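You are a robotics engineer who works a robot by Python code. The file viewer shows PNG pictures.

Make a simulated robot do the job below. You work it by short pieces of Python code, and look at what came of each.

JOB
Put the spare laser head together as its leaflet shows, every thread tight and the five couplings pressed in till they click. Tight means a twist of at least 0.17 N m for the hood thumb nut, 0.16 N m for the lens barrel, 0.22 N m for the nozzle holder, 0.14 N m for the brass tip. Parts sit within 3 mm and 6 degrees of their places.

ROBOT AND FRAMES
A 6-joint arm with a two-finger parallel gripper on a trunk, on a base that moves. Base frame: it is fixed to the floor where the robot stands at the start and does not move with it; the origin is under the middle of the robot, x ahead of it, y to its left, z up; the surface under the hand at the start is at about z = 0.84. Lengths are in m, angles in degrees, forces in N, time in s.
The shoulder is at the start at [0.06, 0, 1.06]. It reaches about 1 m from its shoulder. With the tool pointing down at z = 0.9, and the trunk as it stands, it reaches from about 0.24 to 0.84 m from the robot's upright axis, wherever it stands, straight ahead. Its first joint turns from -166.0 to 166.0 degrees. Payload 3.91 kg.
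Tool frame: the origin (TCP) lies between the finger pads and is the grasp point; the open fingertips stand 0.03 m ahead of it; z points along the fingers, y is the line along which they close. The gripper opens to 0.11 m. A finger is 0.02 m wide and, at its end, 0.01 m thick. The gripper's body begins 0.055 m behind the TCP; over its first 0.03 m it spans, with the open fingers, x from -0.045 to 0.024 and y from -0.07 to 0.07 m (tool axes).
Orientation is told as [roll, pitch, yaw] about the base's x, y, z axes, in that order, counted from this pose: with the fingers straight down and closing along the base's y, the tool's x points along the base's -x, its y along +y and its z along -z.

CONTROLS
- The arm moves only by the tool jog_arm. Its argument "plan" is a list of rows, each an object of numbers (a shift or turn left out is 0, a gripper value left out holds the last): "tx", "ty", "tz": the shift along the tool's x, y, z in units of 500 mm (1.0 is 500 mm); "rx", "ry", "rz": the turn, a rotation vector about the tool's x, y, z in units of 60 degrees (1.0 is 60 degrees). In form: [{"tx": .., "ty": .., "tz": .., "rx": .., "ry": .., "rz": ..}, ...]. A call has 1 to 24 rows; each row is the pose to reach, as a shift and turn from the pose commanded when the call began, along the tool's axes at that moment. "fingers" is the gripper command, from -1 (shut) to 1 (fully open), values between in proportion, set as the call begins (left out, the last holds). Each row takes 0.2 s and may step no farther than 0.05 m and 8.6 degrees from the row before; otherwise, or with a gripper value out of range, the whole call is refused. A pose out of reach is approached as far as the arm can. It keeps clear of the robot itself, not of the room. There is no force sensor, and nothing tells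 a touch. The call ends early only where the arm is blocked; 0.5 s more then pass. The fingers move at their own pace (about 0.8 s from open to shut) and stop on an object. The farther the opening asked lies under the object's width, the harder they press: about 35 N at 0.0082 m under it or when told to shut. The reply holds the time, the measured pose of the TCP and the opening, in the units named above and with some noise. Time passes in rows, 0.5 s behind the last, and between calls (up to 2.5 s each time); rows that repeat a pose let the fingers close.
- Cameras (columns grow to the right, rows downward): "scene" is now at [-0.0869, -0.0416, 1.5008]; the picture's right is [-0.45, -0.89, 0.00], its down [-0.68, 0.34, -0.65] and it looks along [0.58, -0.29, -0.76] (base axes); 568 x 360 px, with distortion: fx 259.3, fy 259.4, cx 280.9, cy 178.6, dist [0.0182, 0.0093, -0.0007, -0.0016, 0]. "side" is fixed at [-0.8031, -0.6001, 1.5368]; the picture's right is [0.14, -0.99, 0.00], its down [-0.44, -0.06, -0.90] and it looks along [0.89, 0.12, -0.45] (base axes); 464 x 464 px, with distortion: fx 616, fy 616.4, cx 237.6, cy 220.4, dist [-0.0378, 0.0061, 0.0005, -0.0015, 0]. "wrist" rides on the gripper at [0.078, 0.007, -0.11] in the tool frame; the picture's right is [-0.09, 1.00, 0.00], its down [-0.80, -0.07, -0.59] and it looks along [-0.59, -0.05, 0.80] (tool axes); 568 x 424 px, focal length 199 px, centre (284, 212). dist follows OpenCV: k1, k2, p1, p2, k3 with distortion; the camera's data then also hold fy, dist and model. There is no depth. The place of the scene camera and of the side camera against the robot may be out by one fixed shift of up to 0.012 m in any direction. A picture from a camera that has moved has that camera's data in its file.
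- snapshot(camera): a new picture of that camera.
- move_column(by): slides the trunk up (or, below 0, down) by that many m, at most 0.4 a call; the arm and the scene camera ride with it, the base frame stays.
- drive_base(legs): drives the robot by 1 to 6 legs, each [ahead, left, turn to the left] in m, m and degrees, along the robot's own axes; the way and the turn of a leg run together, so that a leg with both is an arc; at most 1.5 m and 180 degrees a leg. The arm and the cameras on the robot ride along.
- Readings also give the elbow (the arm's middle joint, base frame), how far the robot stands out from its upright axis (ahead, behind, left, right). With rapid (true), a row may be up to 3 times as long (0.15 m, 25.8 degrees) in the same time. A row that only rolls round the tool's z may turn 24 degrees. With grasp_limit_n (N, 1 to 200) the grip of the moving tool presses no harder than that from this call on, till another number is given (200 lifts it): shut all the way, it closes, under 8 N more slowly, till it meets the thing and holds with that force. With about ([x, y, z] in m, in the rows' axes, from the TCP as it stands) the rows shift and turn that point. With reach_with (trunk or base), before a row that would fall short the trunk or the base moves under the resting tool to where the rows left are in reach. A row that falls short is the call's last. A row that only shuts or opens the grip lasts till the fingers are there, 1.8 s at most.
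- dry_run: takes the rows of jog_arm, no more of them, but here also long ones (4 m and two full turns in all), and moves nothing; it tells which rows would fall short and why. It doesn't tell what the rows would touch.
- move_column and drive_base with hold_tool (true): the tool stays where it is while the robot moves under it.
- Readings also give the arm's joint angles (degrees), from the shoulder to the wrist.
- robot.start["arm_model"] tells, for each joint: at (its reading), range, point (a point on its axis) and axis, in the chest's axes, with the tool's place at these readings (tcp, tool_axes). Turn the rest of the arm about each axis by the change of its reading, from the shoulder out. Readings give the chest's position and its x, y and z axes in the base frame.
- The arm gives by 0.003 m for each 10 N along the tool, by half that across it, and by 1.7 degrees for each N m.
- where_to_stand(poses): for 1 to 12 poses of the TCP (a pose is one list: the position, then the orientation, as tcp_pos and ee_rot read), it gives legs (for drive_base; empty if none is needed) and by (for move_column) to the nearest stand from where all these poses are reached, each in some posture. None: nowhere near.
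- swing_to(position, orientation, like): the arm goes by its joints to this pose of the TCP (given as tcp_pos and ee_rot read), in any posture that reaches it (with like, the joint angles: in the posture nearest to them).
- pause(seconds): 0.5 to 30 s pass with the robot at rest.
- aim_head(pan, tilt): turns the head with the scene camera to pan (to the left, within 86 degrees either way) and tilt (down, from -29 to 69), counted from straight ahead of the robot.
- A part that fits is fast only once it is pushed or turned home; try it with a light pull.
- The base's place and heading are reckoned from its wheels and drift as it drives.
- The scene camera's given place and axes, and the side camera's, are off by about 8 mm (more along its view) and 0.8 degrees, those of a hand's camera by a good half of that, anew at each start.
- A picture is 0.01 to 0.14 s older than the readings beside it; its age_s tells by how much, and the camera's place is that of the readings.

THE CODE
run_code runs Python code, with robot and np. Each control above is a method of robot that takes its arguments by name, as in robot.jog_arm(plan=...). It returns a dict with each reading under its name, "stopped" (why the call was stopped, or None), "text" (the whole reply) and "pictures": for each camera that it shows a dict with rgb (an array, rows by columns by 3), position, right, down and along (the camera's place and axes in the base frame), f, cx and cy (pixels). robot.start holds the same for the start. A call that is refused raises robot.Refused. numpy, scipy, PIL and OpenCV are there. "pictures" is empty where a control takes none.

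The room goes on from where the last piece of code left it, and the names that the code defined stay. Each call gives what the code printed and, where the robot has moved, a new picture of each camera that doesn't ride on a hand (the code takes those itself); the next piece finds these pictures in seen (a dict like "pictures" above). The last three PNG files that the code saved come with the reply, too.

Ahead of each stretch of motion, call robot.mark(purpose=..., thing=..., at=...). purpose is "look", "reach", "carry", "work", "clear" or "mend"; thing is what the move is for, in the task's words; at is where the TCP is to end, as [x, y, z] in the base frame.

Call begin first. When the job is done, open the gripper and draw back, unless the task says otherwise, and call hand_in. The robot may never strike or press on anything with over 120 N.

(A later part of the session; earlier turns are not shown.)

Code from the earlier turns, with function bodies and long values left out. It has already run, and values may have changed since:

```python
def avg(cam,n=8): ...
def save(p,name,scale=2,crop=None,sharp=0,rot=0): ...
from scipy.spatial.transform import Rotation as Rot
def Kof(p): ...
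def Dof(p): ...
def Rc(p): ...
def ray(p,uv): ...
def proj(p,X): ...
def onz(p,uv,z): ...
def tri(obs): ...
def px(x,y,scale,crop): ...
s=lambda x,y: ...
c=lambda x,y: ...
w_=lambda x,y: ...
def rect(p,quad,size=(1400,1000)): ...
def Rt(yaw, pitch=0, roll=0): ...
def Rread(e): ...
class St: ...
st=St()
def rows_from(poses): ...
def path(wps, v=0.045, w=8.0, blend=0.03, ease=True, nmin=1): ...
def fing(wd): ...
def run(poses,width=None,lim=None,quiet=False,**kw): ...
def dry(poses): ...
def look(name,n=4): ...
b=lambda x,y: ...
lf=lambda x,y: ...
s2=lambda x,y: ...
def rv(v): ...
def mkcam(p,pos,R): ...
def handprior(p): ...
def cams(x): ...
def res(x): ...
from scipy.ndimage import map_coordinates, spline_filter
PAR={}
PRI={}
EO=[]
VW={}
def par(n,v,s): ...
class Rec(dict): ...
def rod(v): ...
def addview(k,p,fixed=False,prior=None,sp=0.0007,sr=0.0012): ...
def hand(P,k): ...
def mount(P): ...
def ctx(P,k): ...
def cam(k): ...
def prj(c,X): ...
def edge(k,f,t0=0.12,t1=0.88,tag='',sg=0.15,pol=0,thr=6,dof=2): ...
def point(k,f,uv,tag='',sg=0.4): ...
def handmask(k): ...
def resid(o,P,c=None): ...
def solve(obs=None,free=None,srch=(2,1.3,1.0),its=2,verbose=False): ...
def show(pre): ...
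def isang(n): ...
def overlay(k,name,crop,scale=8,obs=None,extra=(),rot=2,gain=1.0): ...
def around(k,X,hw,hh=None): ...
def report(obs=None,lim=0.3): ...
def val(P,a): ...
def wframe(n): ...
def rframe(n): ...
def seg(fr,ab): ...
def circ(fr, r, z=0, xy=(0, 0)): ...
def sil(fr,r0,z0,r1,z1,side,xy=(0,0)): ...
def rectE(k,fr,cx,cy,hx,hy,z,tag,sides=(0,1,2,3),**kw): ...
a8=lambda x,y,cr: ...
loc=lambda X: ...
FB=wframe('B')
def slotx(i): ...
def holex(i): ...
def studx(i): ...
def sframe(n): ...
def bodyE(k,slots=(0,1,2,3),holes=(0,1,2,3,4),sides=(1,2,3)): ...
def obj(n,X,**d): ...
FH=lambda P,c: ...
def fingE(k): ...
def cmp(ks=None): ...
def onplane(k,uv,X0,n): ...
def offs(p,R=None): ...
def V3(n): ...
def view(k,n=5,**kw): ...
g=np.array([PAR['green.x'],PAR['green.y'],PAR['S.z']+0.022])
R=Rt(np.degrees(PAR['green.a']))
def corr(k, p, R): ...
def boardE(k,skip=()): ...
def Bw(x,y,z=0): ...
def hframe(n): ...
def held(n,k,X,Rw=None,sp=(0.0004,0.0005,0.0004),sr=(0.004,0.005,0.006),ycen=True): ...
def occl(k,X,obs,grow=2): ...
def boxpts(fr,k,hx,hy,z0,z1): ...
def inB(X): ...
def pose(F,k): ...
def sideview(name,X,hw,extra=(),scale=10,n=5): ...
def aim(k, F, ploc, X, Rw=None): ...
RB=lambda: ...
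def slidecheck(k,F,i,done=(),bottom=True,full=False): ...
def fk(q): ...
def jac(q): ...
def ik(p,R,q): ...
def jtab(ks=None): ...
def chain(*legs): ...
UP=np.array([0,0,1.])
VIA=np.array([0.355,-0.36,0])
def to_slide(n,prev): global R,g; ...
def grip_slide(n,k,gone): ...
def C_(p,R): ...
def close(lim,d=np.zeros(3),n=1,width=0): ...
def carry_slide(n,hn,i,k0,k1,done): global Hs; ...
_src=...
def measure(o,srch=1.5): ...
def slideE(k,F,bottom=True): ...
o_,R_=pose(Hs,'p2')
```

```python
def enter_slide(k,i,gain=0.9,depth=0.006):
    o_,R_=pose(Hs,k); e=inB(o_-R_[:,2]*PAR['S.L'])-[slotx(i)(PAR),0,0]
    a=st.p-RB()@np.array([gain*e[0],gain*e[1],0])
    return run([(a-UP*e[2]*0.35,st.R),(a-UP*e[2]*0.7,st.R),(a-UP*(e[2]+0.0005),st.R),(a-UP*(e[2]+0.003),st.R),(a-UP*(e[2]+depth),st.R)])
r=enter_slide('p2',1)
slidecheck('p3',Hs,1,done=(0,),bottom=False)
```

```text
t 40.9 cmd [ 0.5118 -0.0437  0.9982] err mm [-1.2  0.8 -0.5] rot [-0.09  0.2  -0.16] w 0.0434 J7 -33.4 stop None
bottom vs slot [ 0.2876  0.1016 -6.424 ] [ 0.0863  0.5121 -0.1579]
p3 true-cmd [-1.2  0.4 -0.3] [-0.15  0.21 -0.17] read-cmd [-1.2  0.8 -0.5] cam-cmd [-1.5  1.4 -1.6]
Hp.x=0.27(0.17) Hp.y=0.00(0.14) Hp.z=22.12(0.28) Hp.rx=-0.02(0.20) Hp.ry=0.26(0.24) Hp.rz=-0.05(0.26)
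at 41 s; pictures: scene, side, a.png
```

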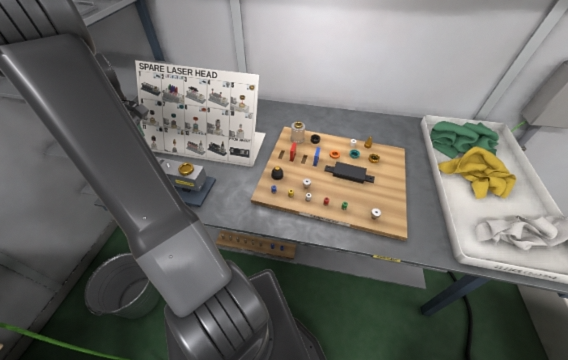

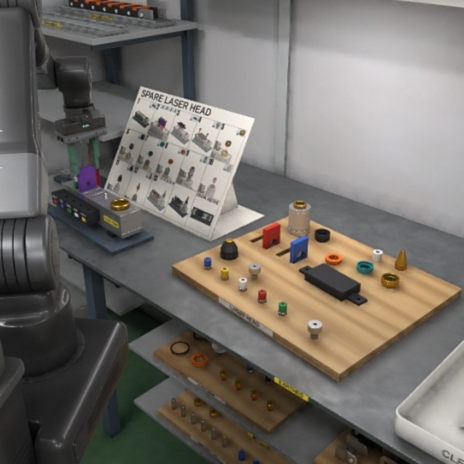

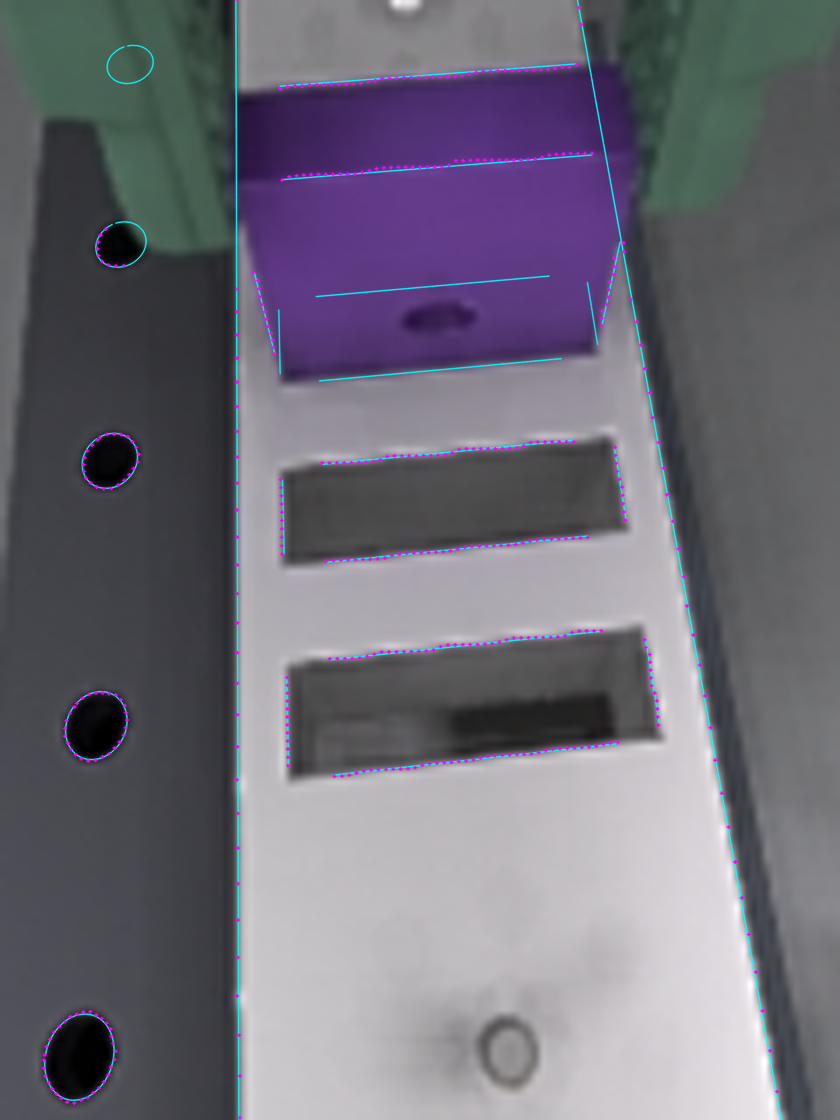

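```python
def seat_slide(k,k2,i,done):
    o_,R_=pose(Hs,k); top=inB(o_)-[slotx(i)(PAR),0,0]
    d=RB()@np.array([-0.7*top[0],-0.7*top[1],0.0145-top[2]])
    run(path([(st.p+d,st.R)],v=0.009))
    view(k2); ob=bodyE(k2,slots=range(i+1,4))
    for j in list(done)+[i]: occl(k2,[Bw(slotx(j)(PAR)+a*.006,b_*.022,z) for a in(-1,1) for b_ in(-1,1) for z in(0,.016)],ob)
    if i==3: ob+=extraE(k2)
    solve(ob,lambda n:n.startswith(k2+'.'),srch=(3,2,1)); VW[k2]['contact']=True
    top=inB(pose(Hs,k2)[0])-[slotx(i)(PAR),0,0]; print('top',top*1e3); cmp([k2])
    overlay(k2,'b.png',(190,0,390,250),4,extra=[[Bw(slotx(j)(PAR)+a*.006,b_*.022,.0158) for a,b_ in((1,1),(1,-1),(-1,-1),(-1,1),(1,1))] for j in range(i+1)])
    return top
top=seat_slide('p3','p4',1,(0,))
assert abs(top[2]-0.0158)<0.0015
to_slide('blue','purple'); q=grip_slide('blue','u0',('green','purple'))
```

```text
t 42.4 cmd [ 0.5114 -0.0441  0.9573] err mm [-2.   0.2 -0.1] rot [-0.08  0.06 -0.16] w 0.0434 J7 -33.5 stop None
top [ 0.7878 -0.2127 14.8861]
p4 true-cmd [-0.8  0.7  0.1] [-0.05  0.09 -0.15] read-cmd [-2.   0.2 -0.1] cam-cmd [-1.3  0.6  0.5]
t 43.8 cmd [ 0.5114 -0.0441  1.0073] err mm [-1.5  0.8 -0.5] rot [-0.08  0.06 -0.16] w 0.0584 J7 -33.3 stop None
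t 48.2 cmd [ 0.3484 -0.5713  0.9269] err mm [0.  0.  2.4] rot [0.12 0.29 0.05] w 0.0584 J7 -89.7 stop None
u0 true-cmd [-0.6  0.8  0.4] [0.   0.15 0.07] read-cmd [0.  0.  2.4] cam-cmd [1.  0.6 1.2]
slide top in hand [ 0.7883 -0.8222 21.0097]
at 48 s; pictures: scene, side, b.png, a.png
```

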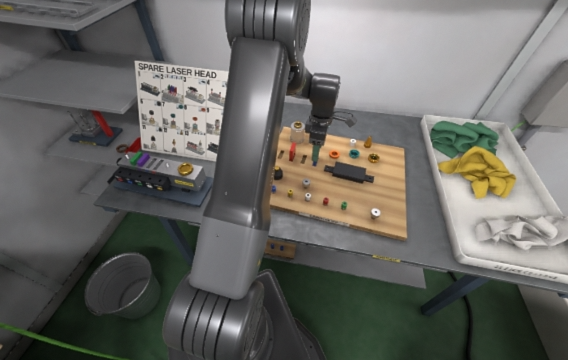

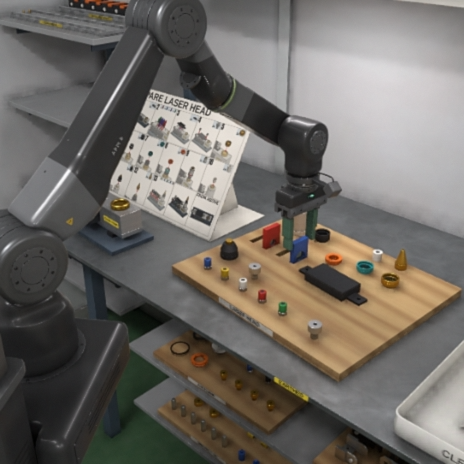

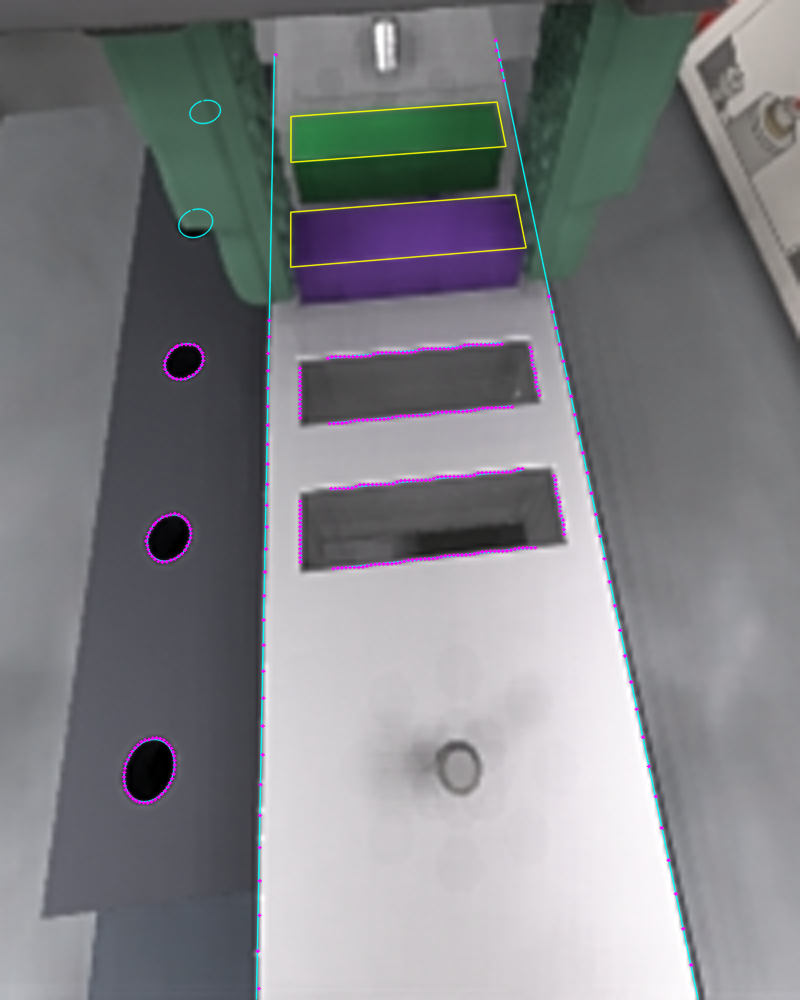

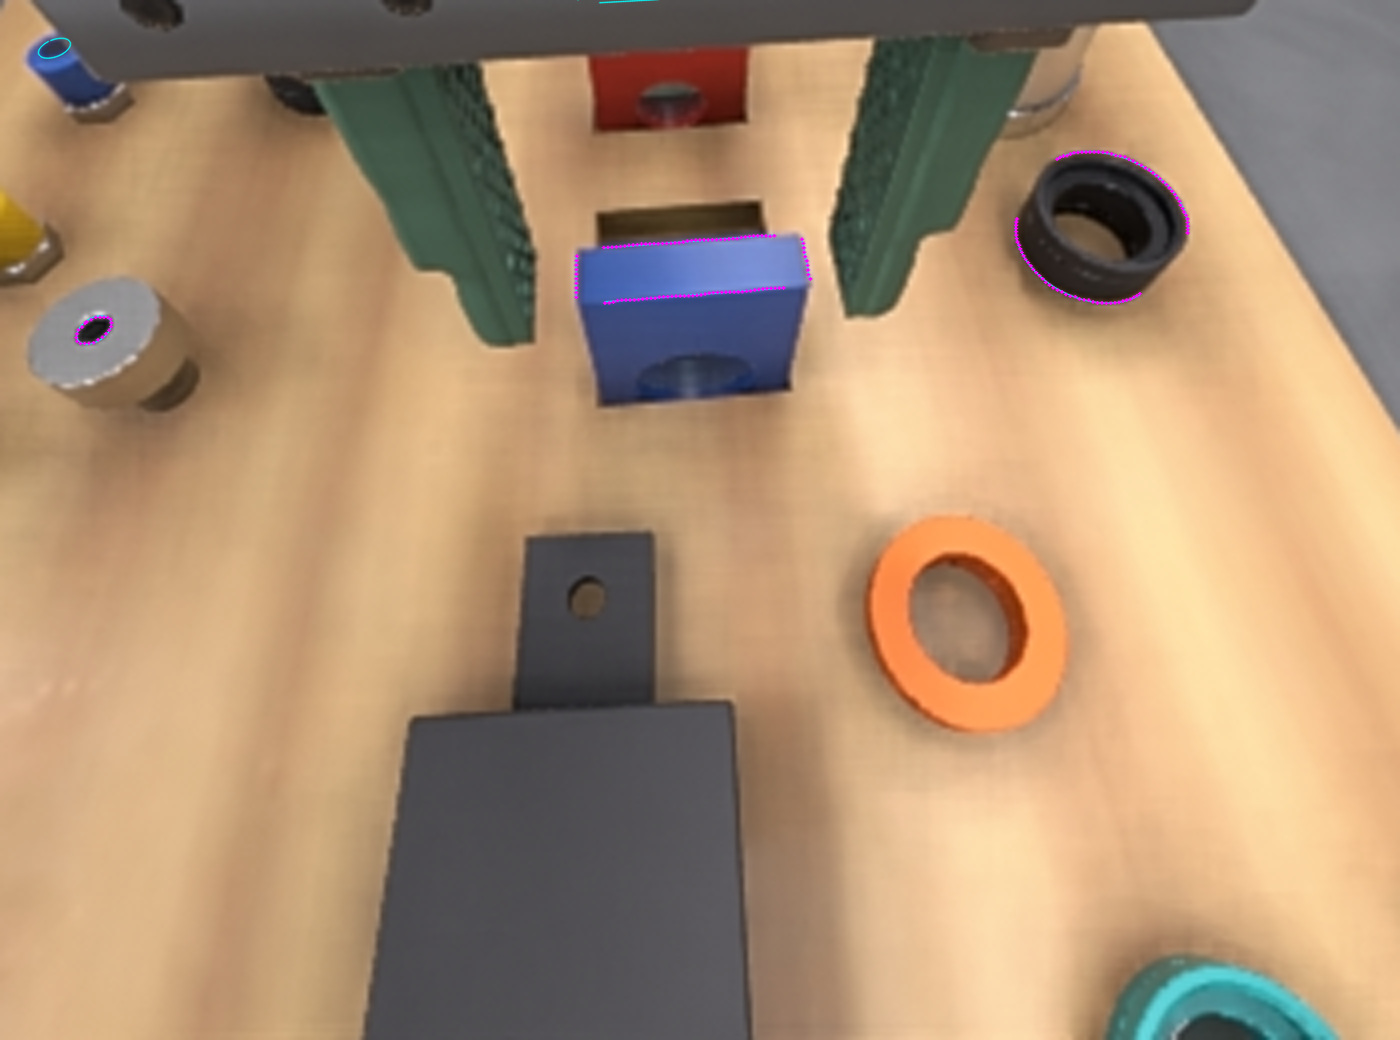

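```python
r=close(20,st.R@np.array([0.0005,-0.0007,0]))
carry_slide('blue','Hb',2,'u0','u1',(0,1))
slidecheck('u2',Hs,2,done=(0,1))
```

```text
t 50.3 cmd [ 0.3486 -0.5722  0.9269] err mm [-0.7  0.7  0. ] rot [0.27 0.17 0.15] w 0.0434 J7 -89.9 stop None
Hb.x=-0.26(0.00) Hb.y=0.00(0.00) Hb.z=21.30(0.00) Hb.rx=0.00(0.00) Hb.ry=-0.10(0.00) Hb.rz=0.00(0.00)
t 55.4 cmd [ 0.4952 -0.0627  1.0071] err mm [-0.7 -0.2  0.6] rot [-0.16  0.13 -0.3 ] w 0.0434 J7 -34.9 stop None
bottom vs slot [ 0.2003 -0.106   3.9133] [-0.0415  0.1165 -0.11  ]
u2 true-cmd [-0.5 -0.3  0.5] [-0.18  0.14 -0.19] read-cmd [-0.7 -0.2  0.6] cam-cmd [-1.2  0.8  0.7]
Hb.x=-0.63(0.17) Hb.y=-0.07(0.15) Hb.z=21.46(0.28) Hb.rx=0.04(0.19) Hb.ry=-0.11(0.18) Hb.rz=-0.08(0.26)
at 55 s; pictures: scene, side, a.png
```

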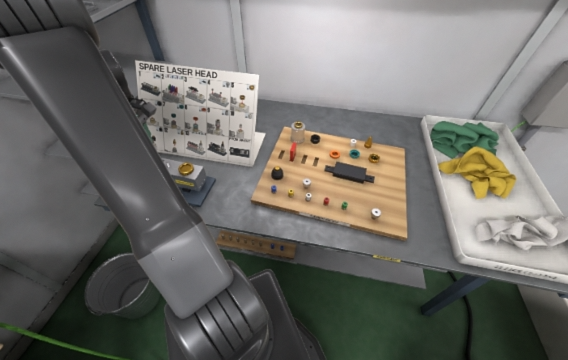

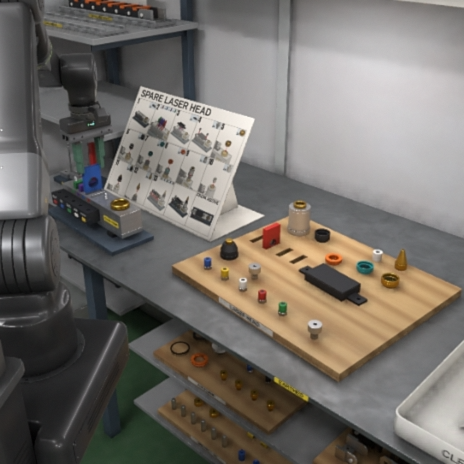

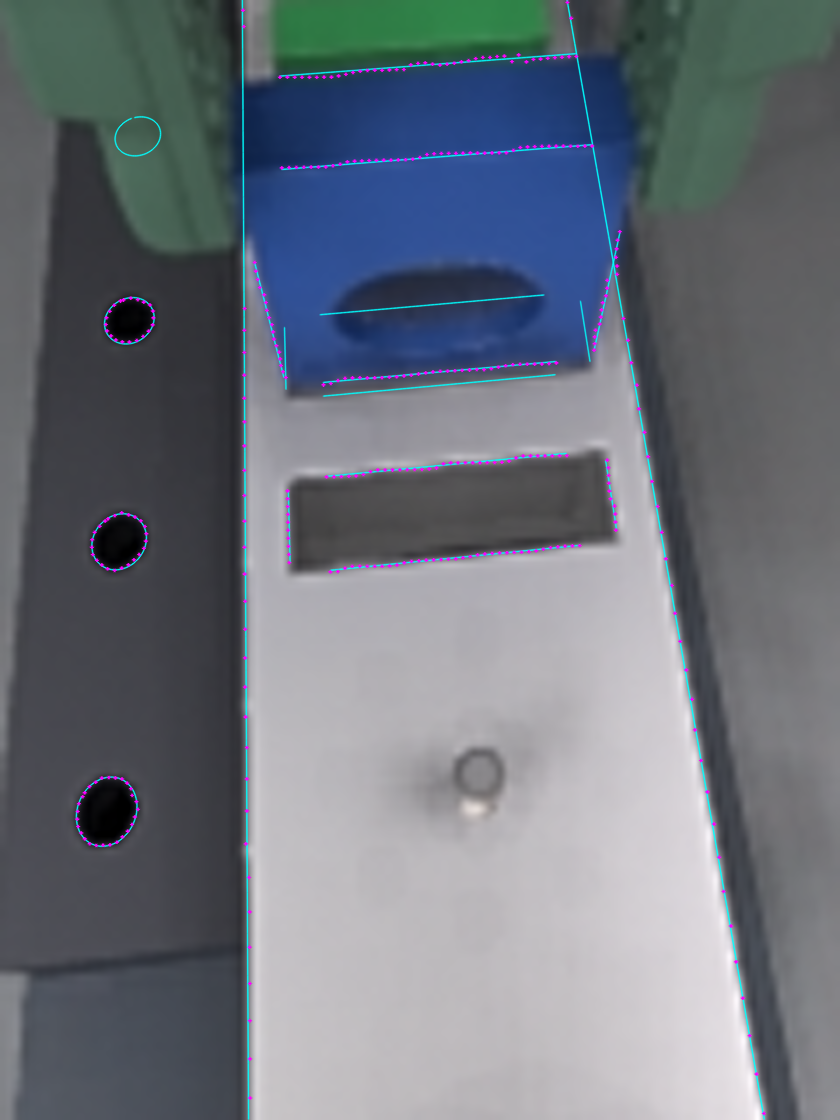

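```python
r=enter_slide('u2',2)
slidecheck('u3',Hs,2,done=(0,1),bottom=False)
o_,R_=pose(Hs,'u3'); assert inB(o_)[2]-PAR['S.L']<-0.004 and abs(PAR['Hb.z']-0.0214)<0.001
top=seat_slide('u3','u4',2,(0,1))
assert abs(top[2]-0.0155)<0.0015
to_slide('red','blue'); q=grip_slide('red','r0',('green','purple','blue'))
```

```text
t 56.7 cmd [ 0.495  -0.0628  0.9972] err mm [-0.6 -0.8 -0.4] rot [-0.06 -0.08  0.  ] w 0.0434 J7 -35.2 stop None
bottom vs slot [ 0.343  -0.2325 -6.1884] [-0.0387 -0.1439 -0.0562]
u3 true-cmd [-0.4 -0.4  0.4] [-0.   -0.08 -0.05] read-cmd [-0.6 -0.8 -0.4] cam-cmd [-0.5 -0.3 -0.4]
Hb.x=-0.65(0.17) Hb.y=-0.08(0.14) Hb.z=21.56(0.28) Hb.rx=-0.02(0.20) Hb.ry=-0.10(0.24) Hb.rz=0.00(0.25)
t 58.2 cmd [ 0.4948 -0.0628  0.9561] err mm [-1.1 -0.3  2.3] rot [-0.05 -0.22  0.  ] w 0.0434 J7 -35.0 stop None
top [ 0.3445  0.216  15.6398]
u4 true-cmd [-0.5 -0.   1.5] [-0.06 -0.21  0.04] read-cmd [-1.1 -0.3  2.3] cam-cmd [-1.  -0.2  1.2]
t 59.6 cmd [ 0.4948 -0.0628  1.0061] err mm [-0.7  0.2  1.2] rot [0.19 0.23 0.  ] w 0.0581 J7 -35.3 stop None
t 63.7 cmd [ 0.4025 -0.5071  0.9269] err mm [-1.   0.4 -0.6] rot [ 0.22 -0.05 -0.02] w 0.0581 J7 -81.4 stop None
r0 true-cmd [-1.9  0.5 -0.9] [ 0.11 -0.14 -0.03] read-cmd [-1.   0.4 -0.6] cam-cmd [-1.3  1.3 -0.7]
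slide top in hand [-0.1985 -1.6102 19.7486]
at 64 s; pictures: scene, side, b.png, a.png
```

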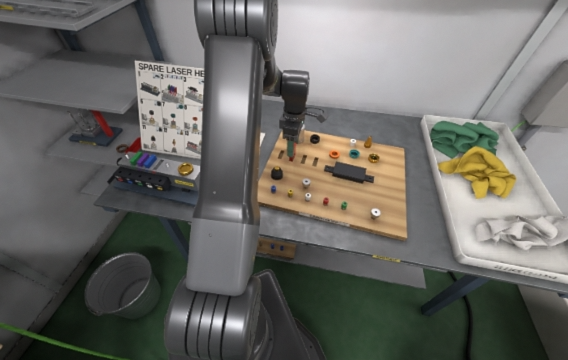

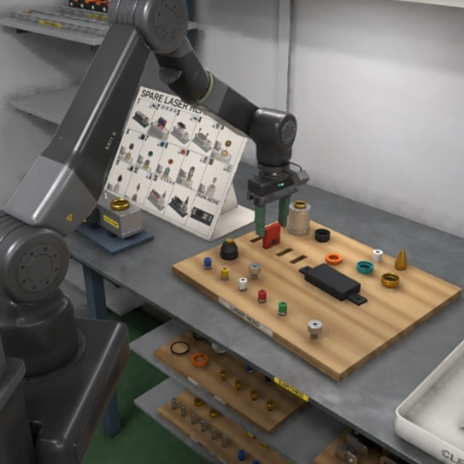

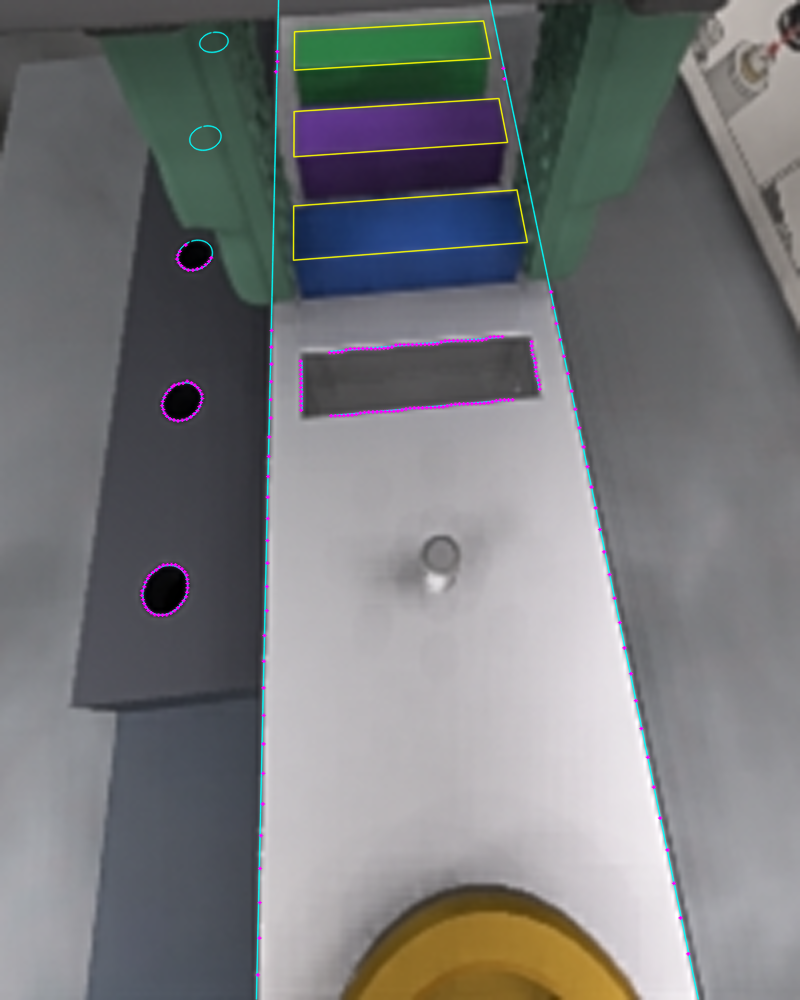

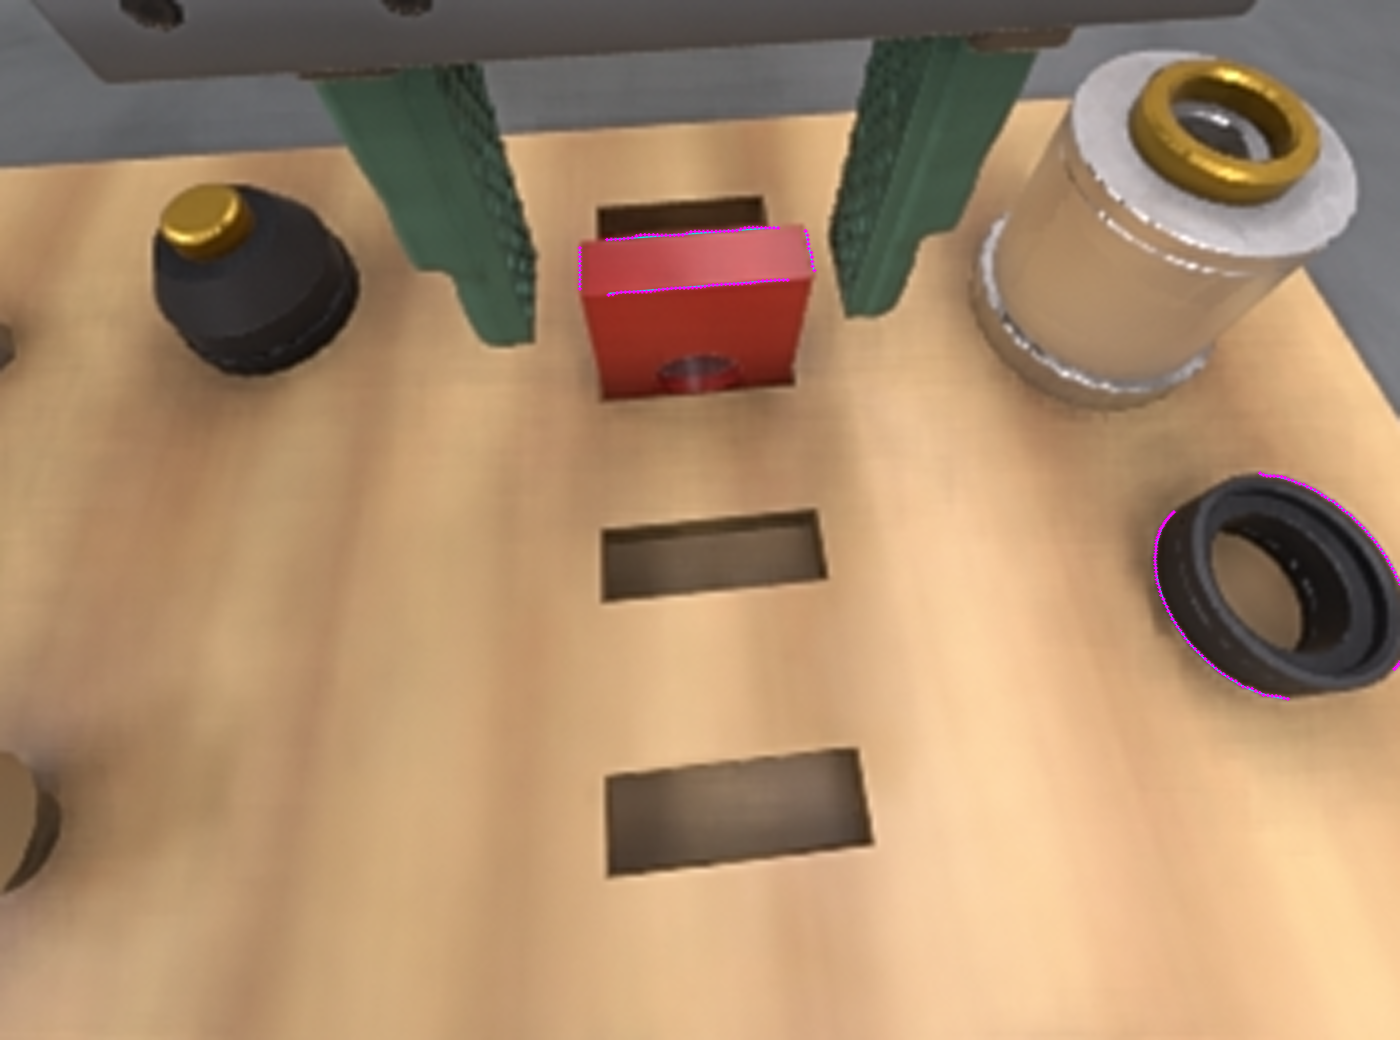

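```python
par('K.hx',.0068,.001);par('K.hy',.0228,.001)
for n in('purple','red','green','blue'): par('K'+n+'.x',PAR[n+'.x'],.002);par('K'+n+'.y',PAR[n+'.y'],.002)
def kframe(n): return lambda P,c:(np.array([P['K'+n+'.x'],P['K'+n+'.y'],P['Bd.z']]),rod([0,0,P['Bd.a']]))
def pocketE(k,ns,**kw):
    ob=[]
    for n in ns: ob+=rectE(k,kframe(n),0,0,'K.hx','K.hy',0,'K'+n,sg=0.15,pol=1,**kw)
    return ob
ob=pocketE('p0',['green'])+pocketE('p1',['green'])+pocketE('r0',['green','blue'])+pocketE('r0',['purple'],sides=(0,))+pocketE('u0',['green'],sides=(0,))+pocketE('u1',['green'],sides=(0,))
solve(ob,lambda n:n.startswith(('K','Bd.z')),srch=(3,2,1))
# right stud top and seat
X,e=tri([(cam('u4'),(390-(441+.5)/4-.5,250-(555+.5)/4-.5)),(cam('g2'),(420-(726+.5)/5-.5,260-(1202+.5)/5-.5)),(cam('b0'),a8(433,519,(420,110,568,270)))]);print(inB(X)*1e3,e)
PAR['B.sh']=inB(X)[2];PAR['B.sd']=PAR['B.s0']-inB(X)[0]
def studE(k,i=1): return [edge(k,circ(FB,'B.sr','B.sh',(studx(i),0)),0,0.98,'stud',pol=1,dof=3,thr=4)]
ob=[]
for k in('g2','p2','p3','p4','u2','u3','u4'): ob+=studE(k)
solve(ob,lambda n:n in('B.sh','B.sd','B.sr'),srch=(2,1))
solve(srch=(1,)); show('B.');show('K');show('Bd');show('m.')
overlay('u4','a.png',(220,0,340,140),8,extra=[circ(FB,'B.ro','B.rz_'),circ(FB,'B.ro',0),circ(FB,'B.ri','B.rz_')]);overlay('r0','b.png',(110,0,460,260),4)
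overlay('b0','c.png',(460,140,540,200),12,extra=[circ(FB,'B.ro','B.rz_'),circ(FB,'B.ro',0),circ(FB,'B.ri','B.rz_')]);
```

```text
[61.1913  0.0661 14.0204] [array([ 0.3, -0.9]), array([0.5, 0.4]), array([-0.3,  0.4])]
B.x=420.05(1.62) B.y=-156.05(2.01) B.z=920.77(0.40) B.a=51.32(0.04) B.s0=131.19(2.56) B.sp=23.94(0.04) B.sx=6.24(0.02) B.sy=22.22(0.03) B.hw=28.14(0.05) B.x0=-41.09(2.57) B.x1=216.92(5.00) B.h0=133.38(2.56) B.hp=33.96(0.05) B.hy=47.90(0.07) B.hz=-13.86(0.13) B.hr=3.91(0.01) B.ri=15.50(0.00) B.ro=22.50(0.00) B.rz_=11.00(0.00) B.sd=69.61(0.11) B.sr=2.87(0.03) B.sh=14.98(0.41) B.mw=63.00(0.00)
K.hx=7.05(0.03) K.hy=23.04(0.04) Kpurple.x=429.08(1.54) Kpurple.y=-475.38(1.31) Kred.x=402.03(0.00) Kred.y=-507.42(0.00) Kgreen.x=374.95(0.26) Kgreen.y=-539.53(0.27) Kblue.x=347.89(0.28) Kblue.y=-571.59(0.29)
Bd.x=283.51(0.29) Bd.y=-306.88(0.34) Bd.z=858.63(0.40) Bd.a=49.92(0.07) Bd.d=380.00(0.00)
m.x=1.49(0.22) m.y=-1.61(0.21) m.z=0.56(0.28) m.rx=0.54(0.04) m.ry=-0.15(0.04) m.rz=0.33(0.03)
at 64 s; pictures: a.png, b.png, c.png
```

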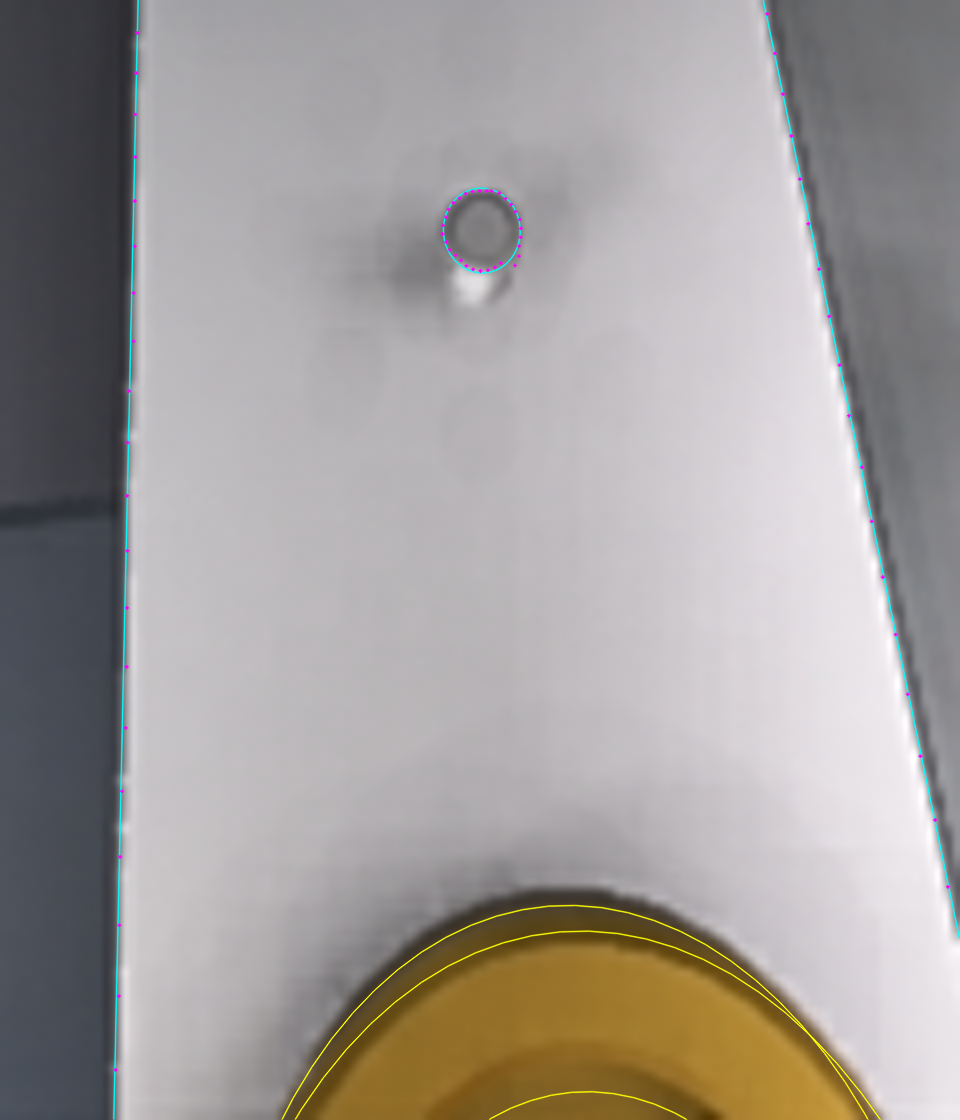

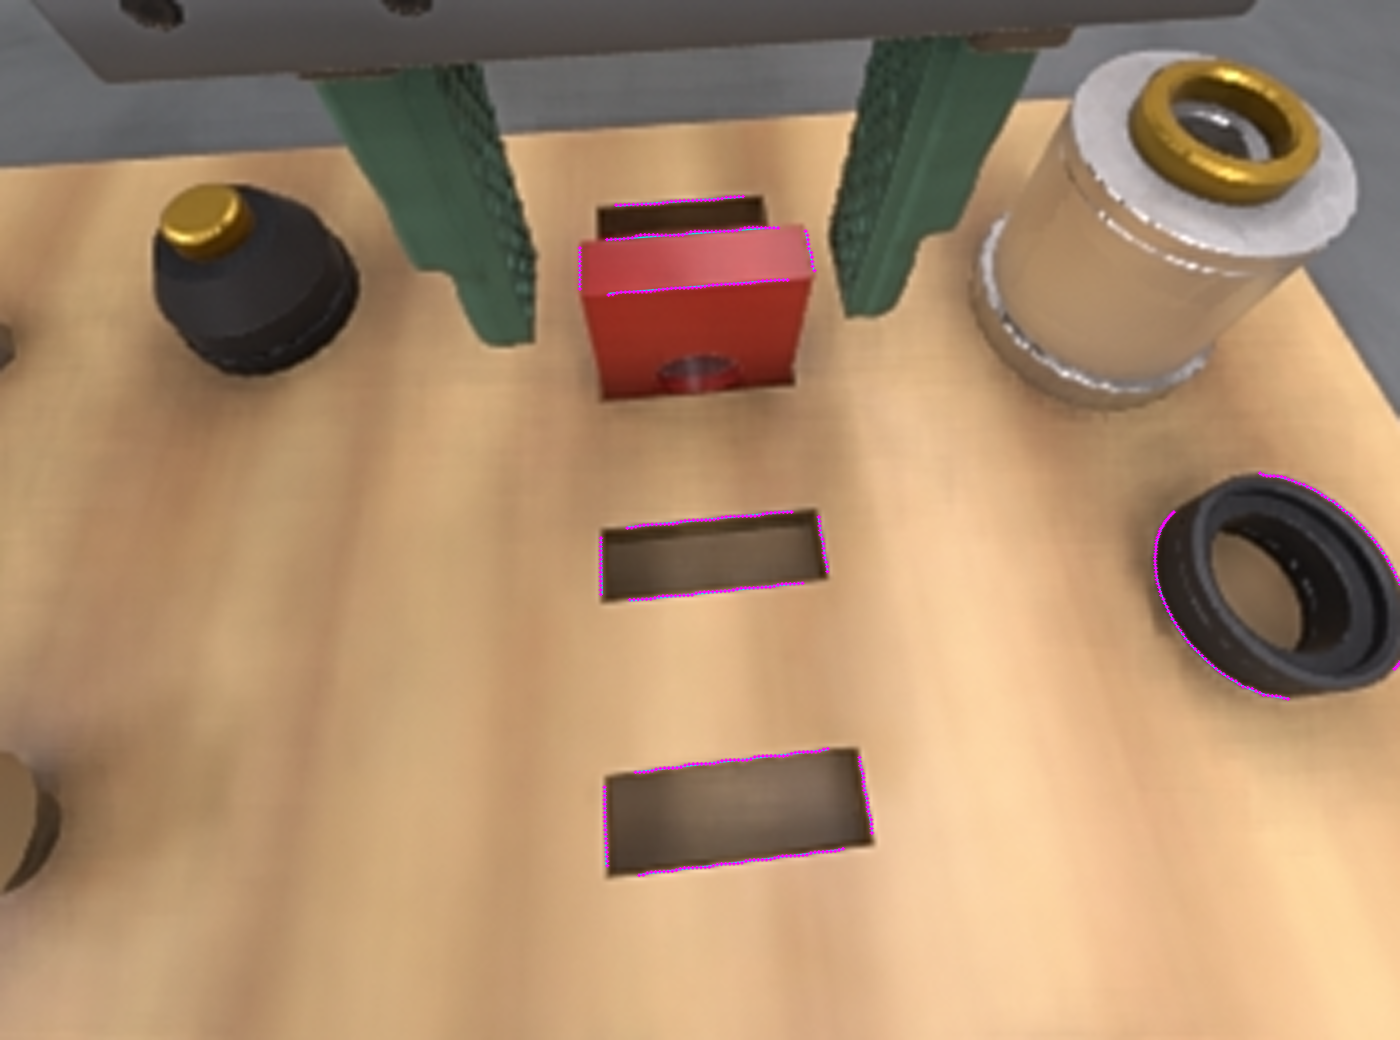

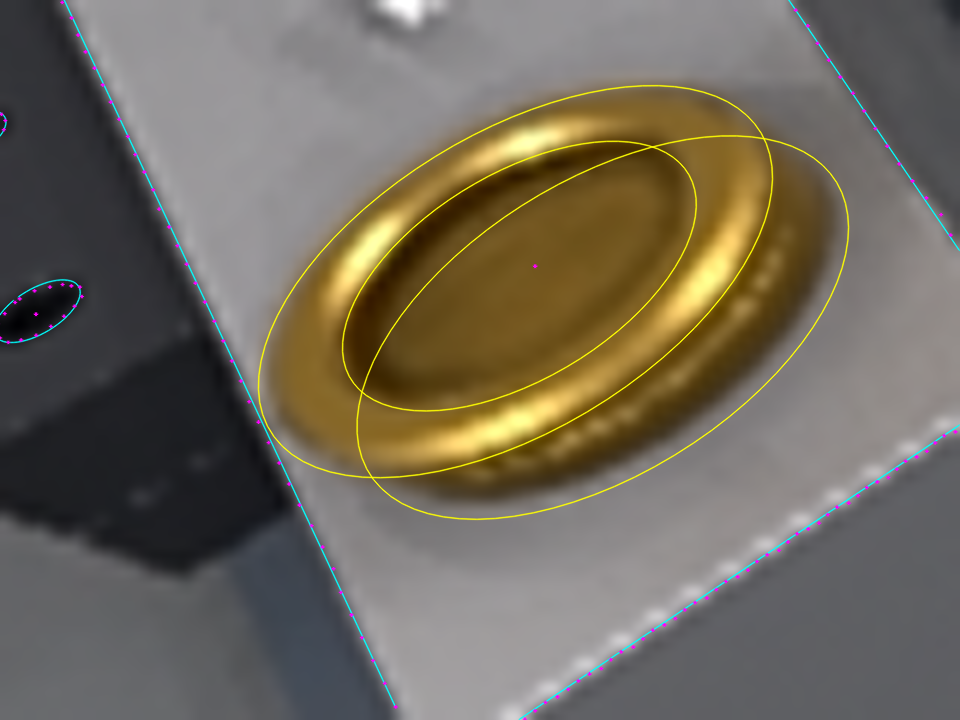

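```python
_bE=boardE
def boardE(k,skip=()): return _bE(k,skip)+pocketE(k,['green','blue'])
_bodyE=bodyE
def bodyE(k,**kw): return _bodyE(k,**kw)+studE(k)
def extraE(k): return []
r=close(20,st.R@np.array([0.0,-0.0014,-0.0005]))
carry_slide('red','Hr',3,'r0','r1',(0,1,2))
slidecheck('r2',Hs,3,done=(0,1,2))
overlay('r2','b.png',(200,0,380,240),5);
```

```text
t 65.3 cmd [ 0.4036 -0.508   0.9274] err mm [-0.8  0.   0.7] rot [-0.04  0.42 -0.02] w 0.0434 J7 -80.8 stop None
Hr.x=0.17(0.00) Hr.y=0.00(0.00) Hr.z=21.18(0.00) Hr.rx=0.00(0.00) Hr.ry=0.07(0.00) Hr.rz=0.00(0.00)
t 70.0 cmd [ 0.4802 -0.0812  1.0072] err mm [-1.5 -2.  -0.1] rot [-0.03  0.28 -0.12] w 0.0434 J7 -36.3 stop None
bottom vs slot [-0.8051  1.0264  3.362 ] [ 0.1225  0.3743 -0.0852]
r2 true-cmd [-1.7 -0.3  0. ] [-0.04  0.28 -0.19] read-cmd [-1.5 -2.  -0.1] cam-cmd [-0.8 -0.6 -0.1]
Hr.x=-0.24(0.18) Hr.y=-0.13(0.16) Hr.z=21.44(0.29) Hr.rx=0.07(0.19) Hr.ry=0.17(0.18) Hr.rz=-0.11(0.26)
at 70 s; pictures: scene, side, a.png, b.png
```

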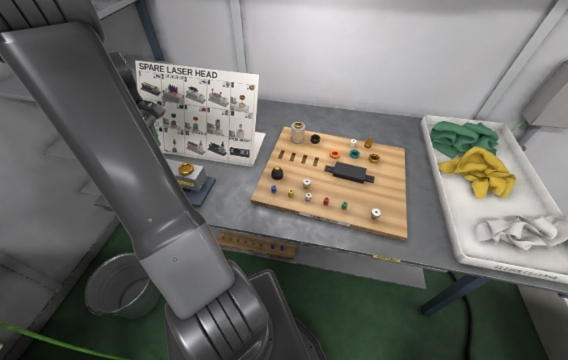

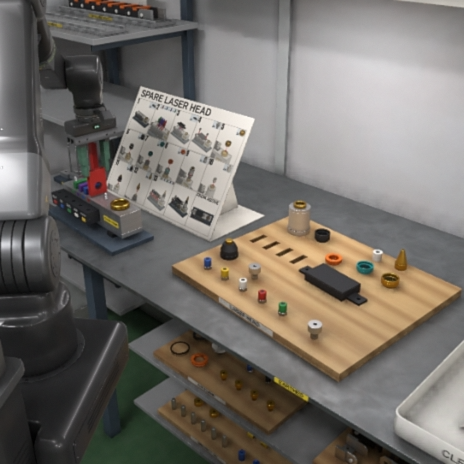

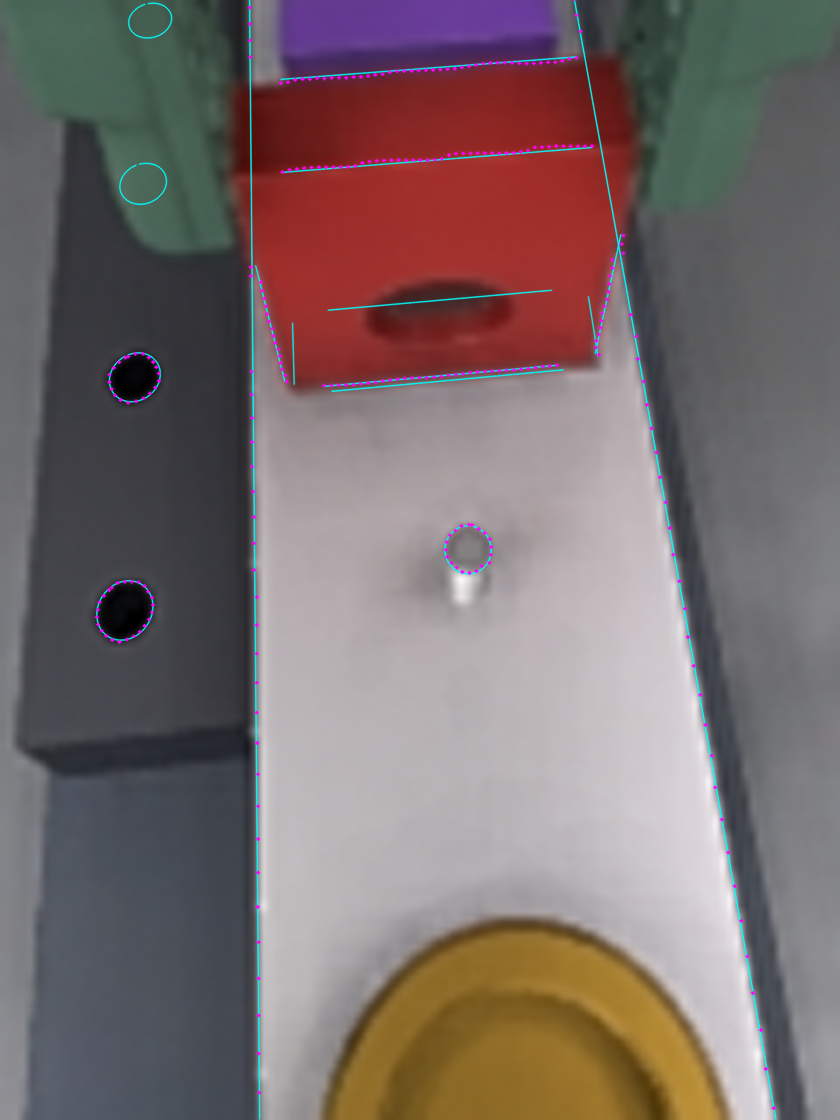

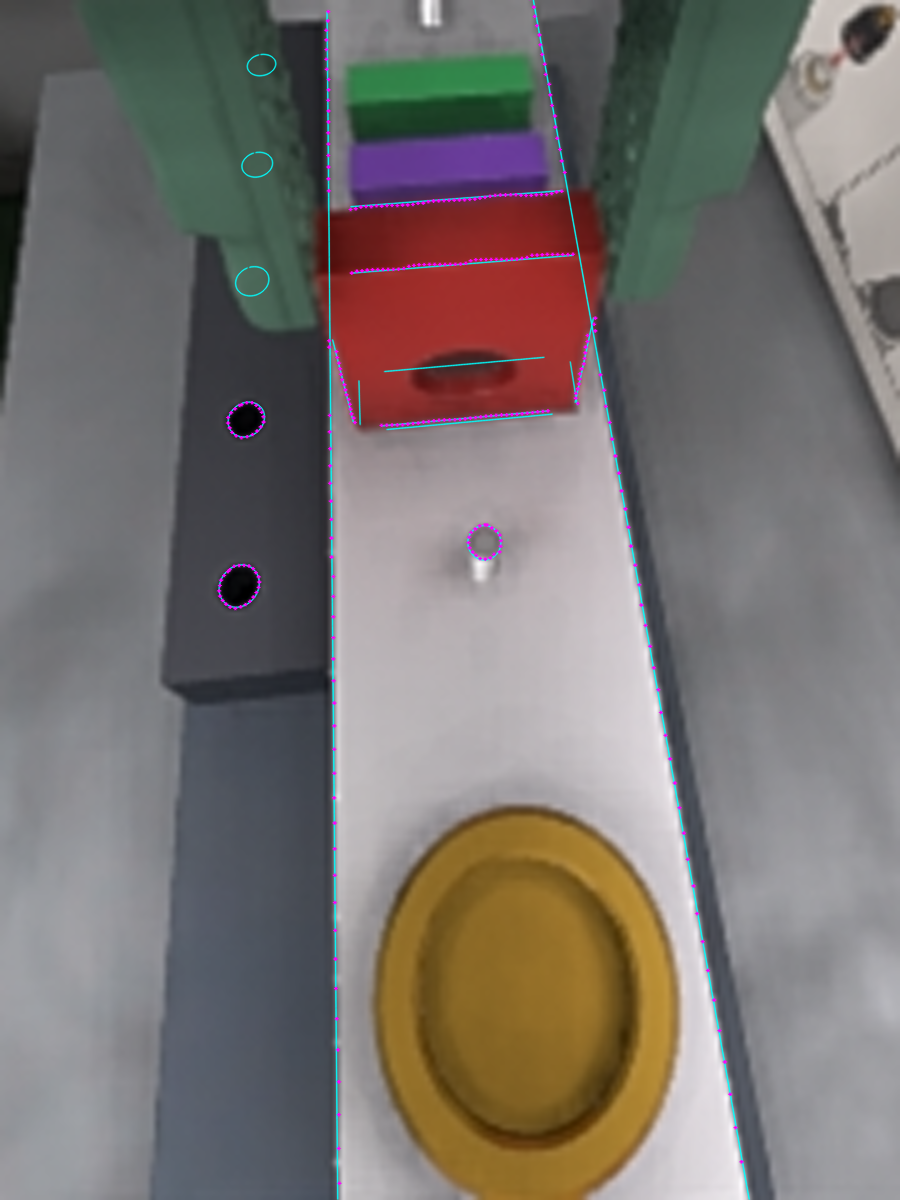

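```python
r=enter_slide('r2',3)
slidecheck('r3',Hs,3,done=(0,1,2),bottom=False)
o_,R_=pose(Hs,'r3'); assert inB(o_)[2]-PAR['S.L']<-0.004 and abs(PAR['Hr.z']-0.0214)<0.001
top=seat_slide('r3','r4',3,(0,1,2))
overlay('r4','c.png',(210,0,350,140),8,obs=[]);
```

```text
t 71.3 cmd [ 0.4814 -0.0812  0.9978] err mm [-1.  -0.5 -0.2] rot [-0.11  0.34 -0.12] w 0.0434 J7 -36.3 stop None
bottom vs slot [ 0.9078  0.2869 -5.8036] [ 0.167   0.4026 -0.1403]
r3 true-cmd [-1.1  0.5  0.2] [-0.09  0.32 -0.22] read-cmd [-1.  -0.5 -0.2] cam-cmd [-1.1  1.2  0.1]
Hr.x=-0.28(0.17) Hr.y=-0.08(0.14) Hr.z=21.38(0.28) Hr.rx=0.03(0.20) Hr.ry=0.13(0.24) Hr.rz=-0.08(0.26)
t 72.8 cmd [ 0.4809 -0.082   0.9565] err mm [-1.2  1.   1.3] rot [ 0.06  0.08 -0.22] w 0.0434 J7 -36.5 stop None
top [ 0.7194 -0.3325 15.2747]
r4 true-cmd [-0.7  0.5  0.9] [ 0.04  0.1  -0.22] read-cmd [-1.2  1.   1.3] cam-cmd [-0.9  1.4  1.2]
at 73 s; pictures: scene, side, a.png, b.png, c.png
```

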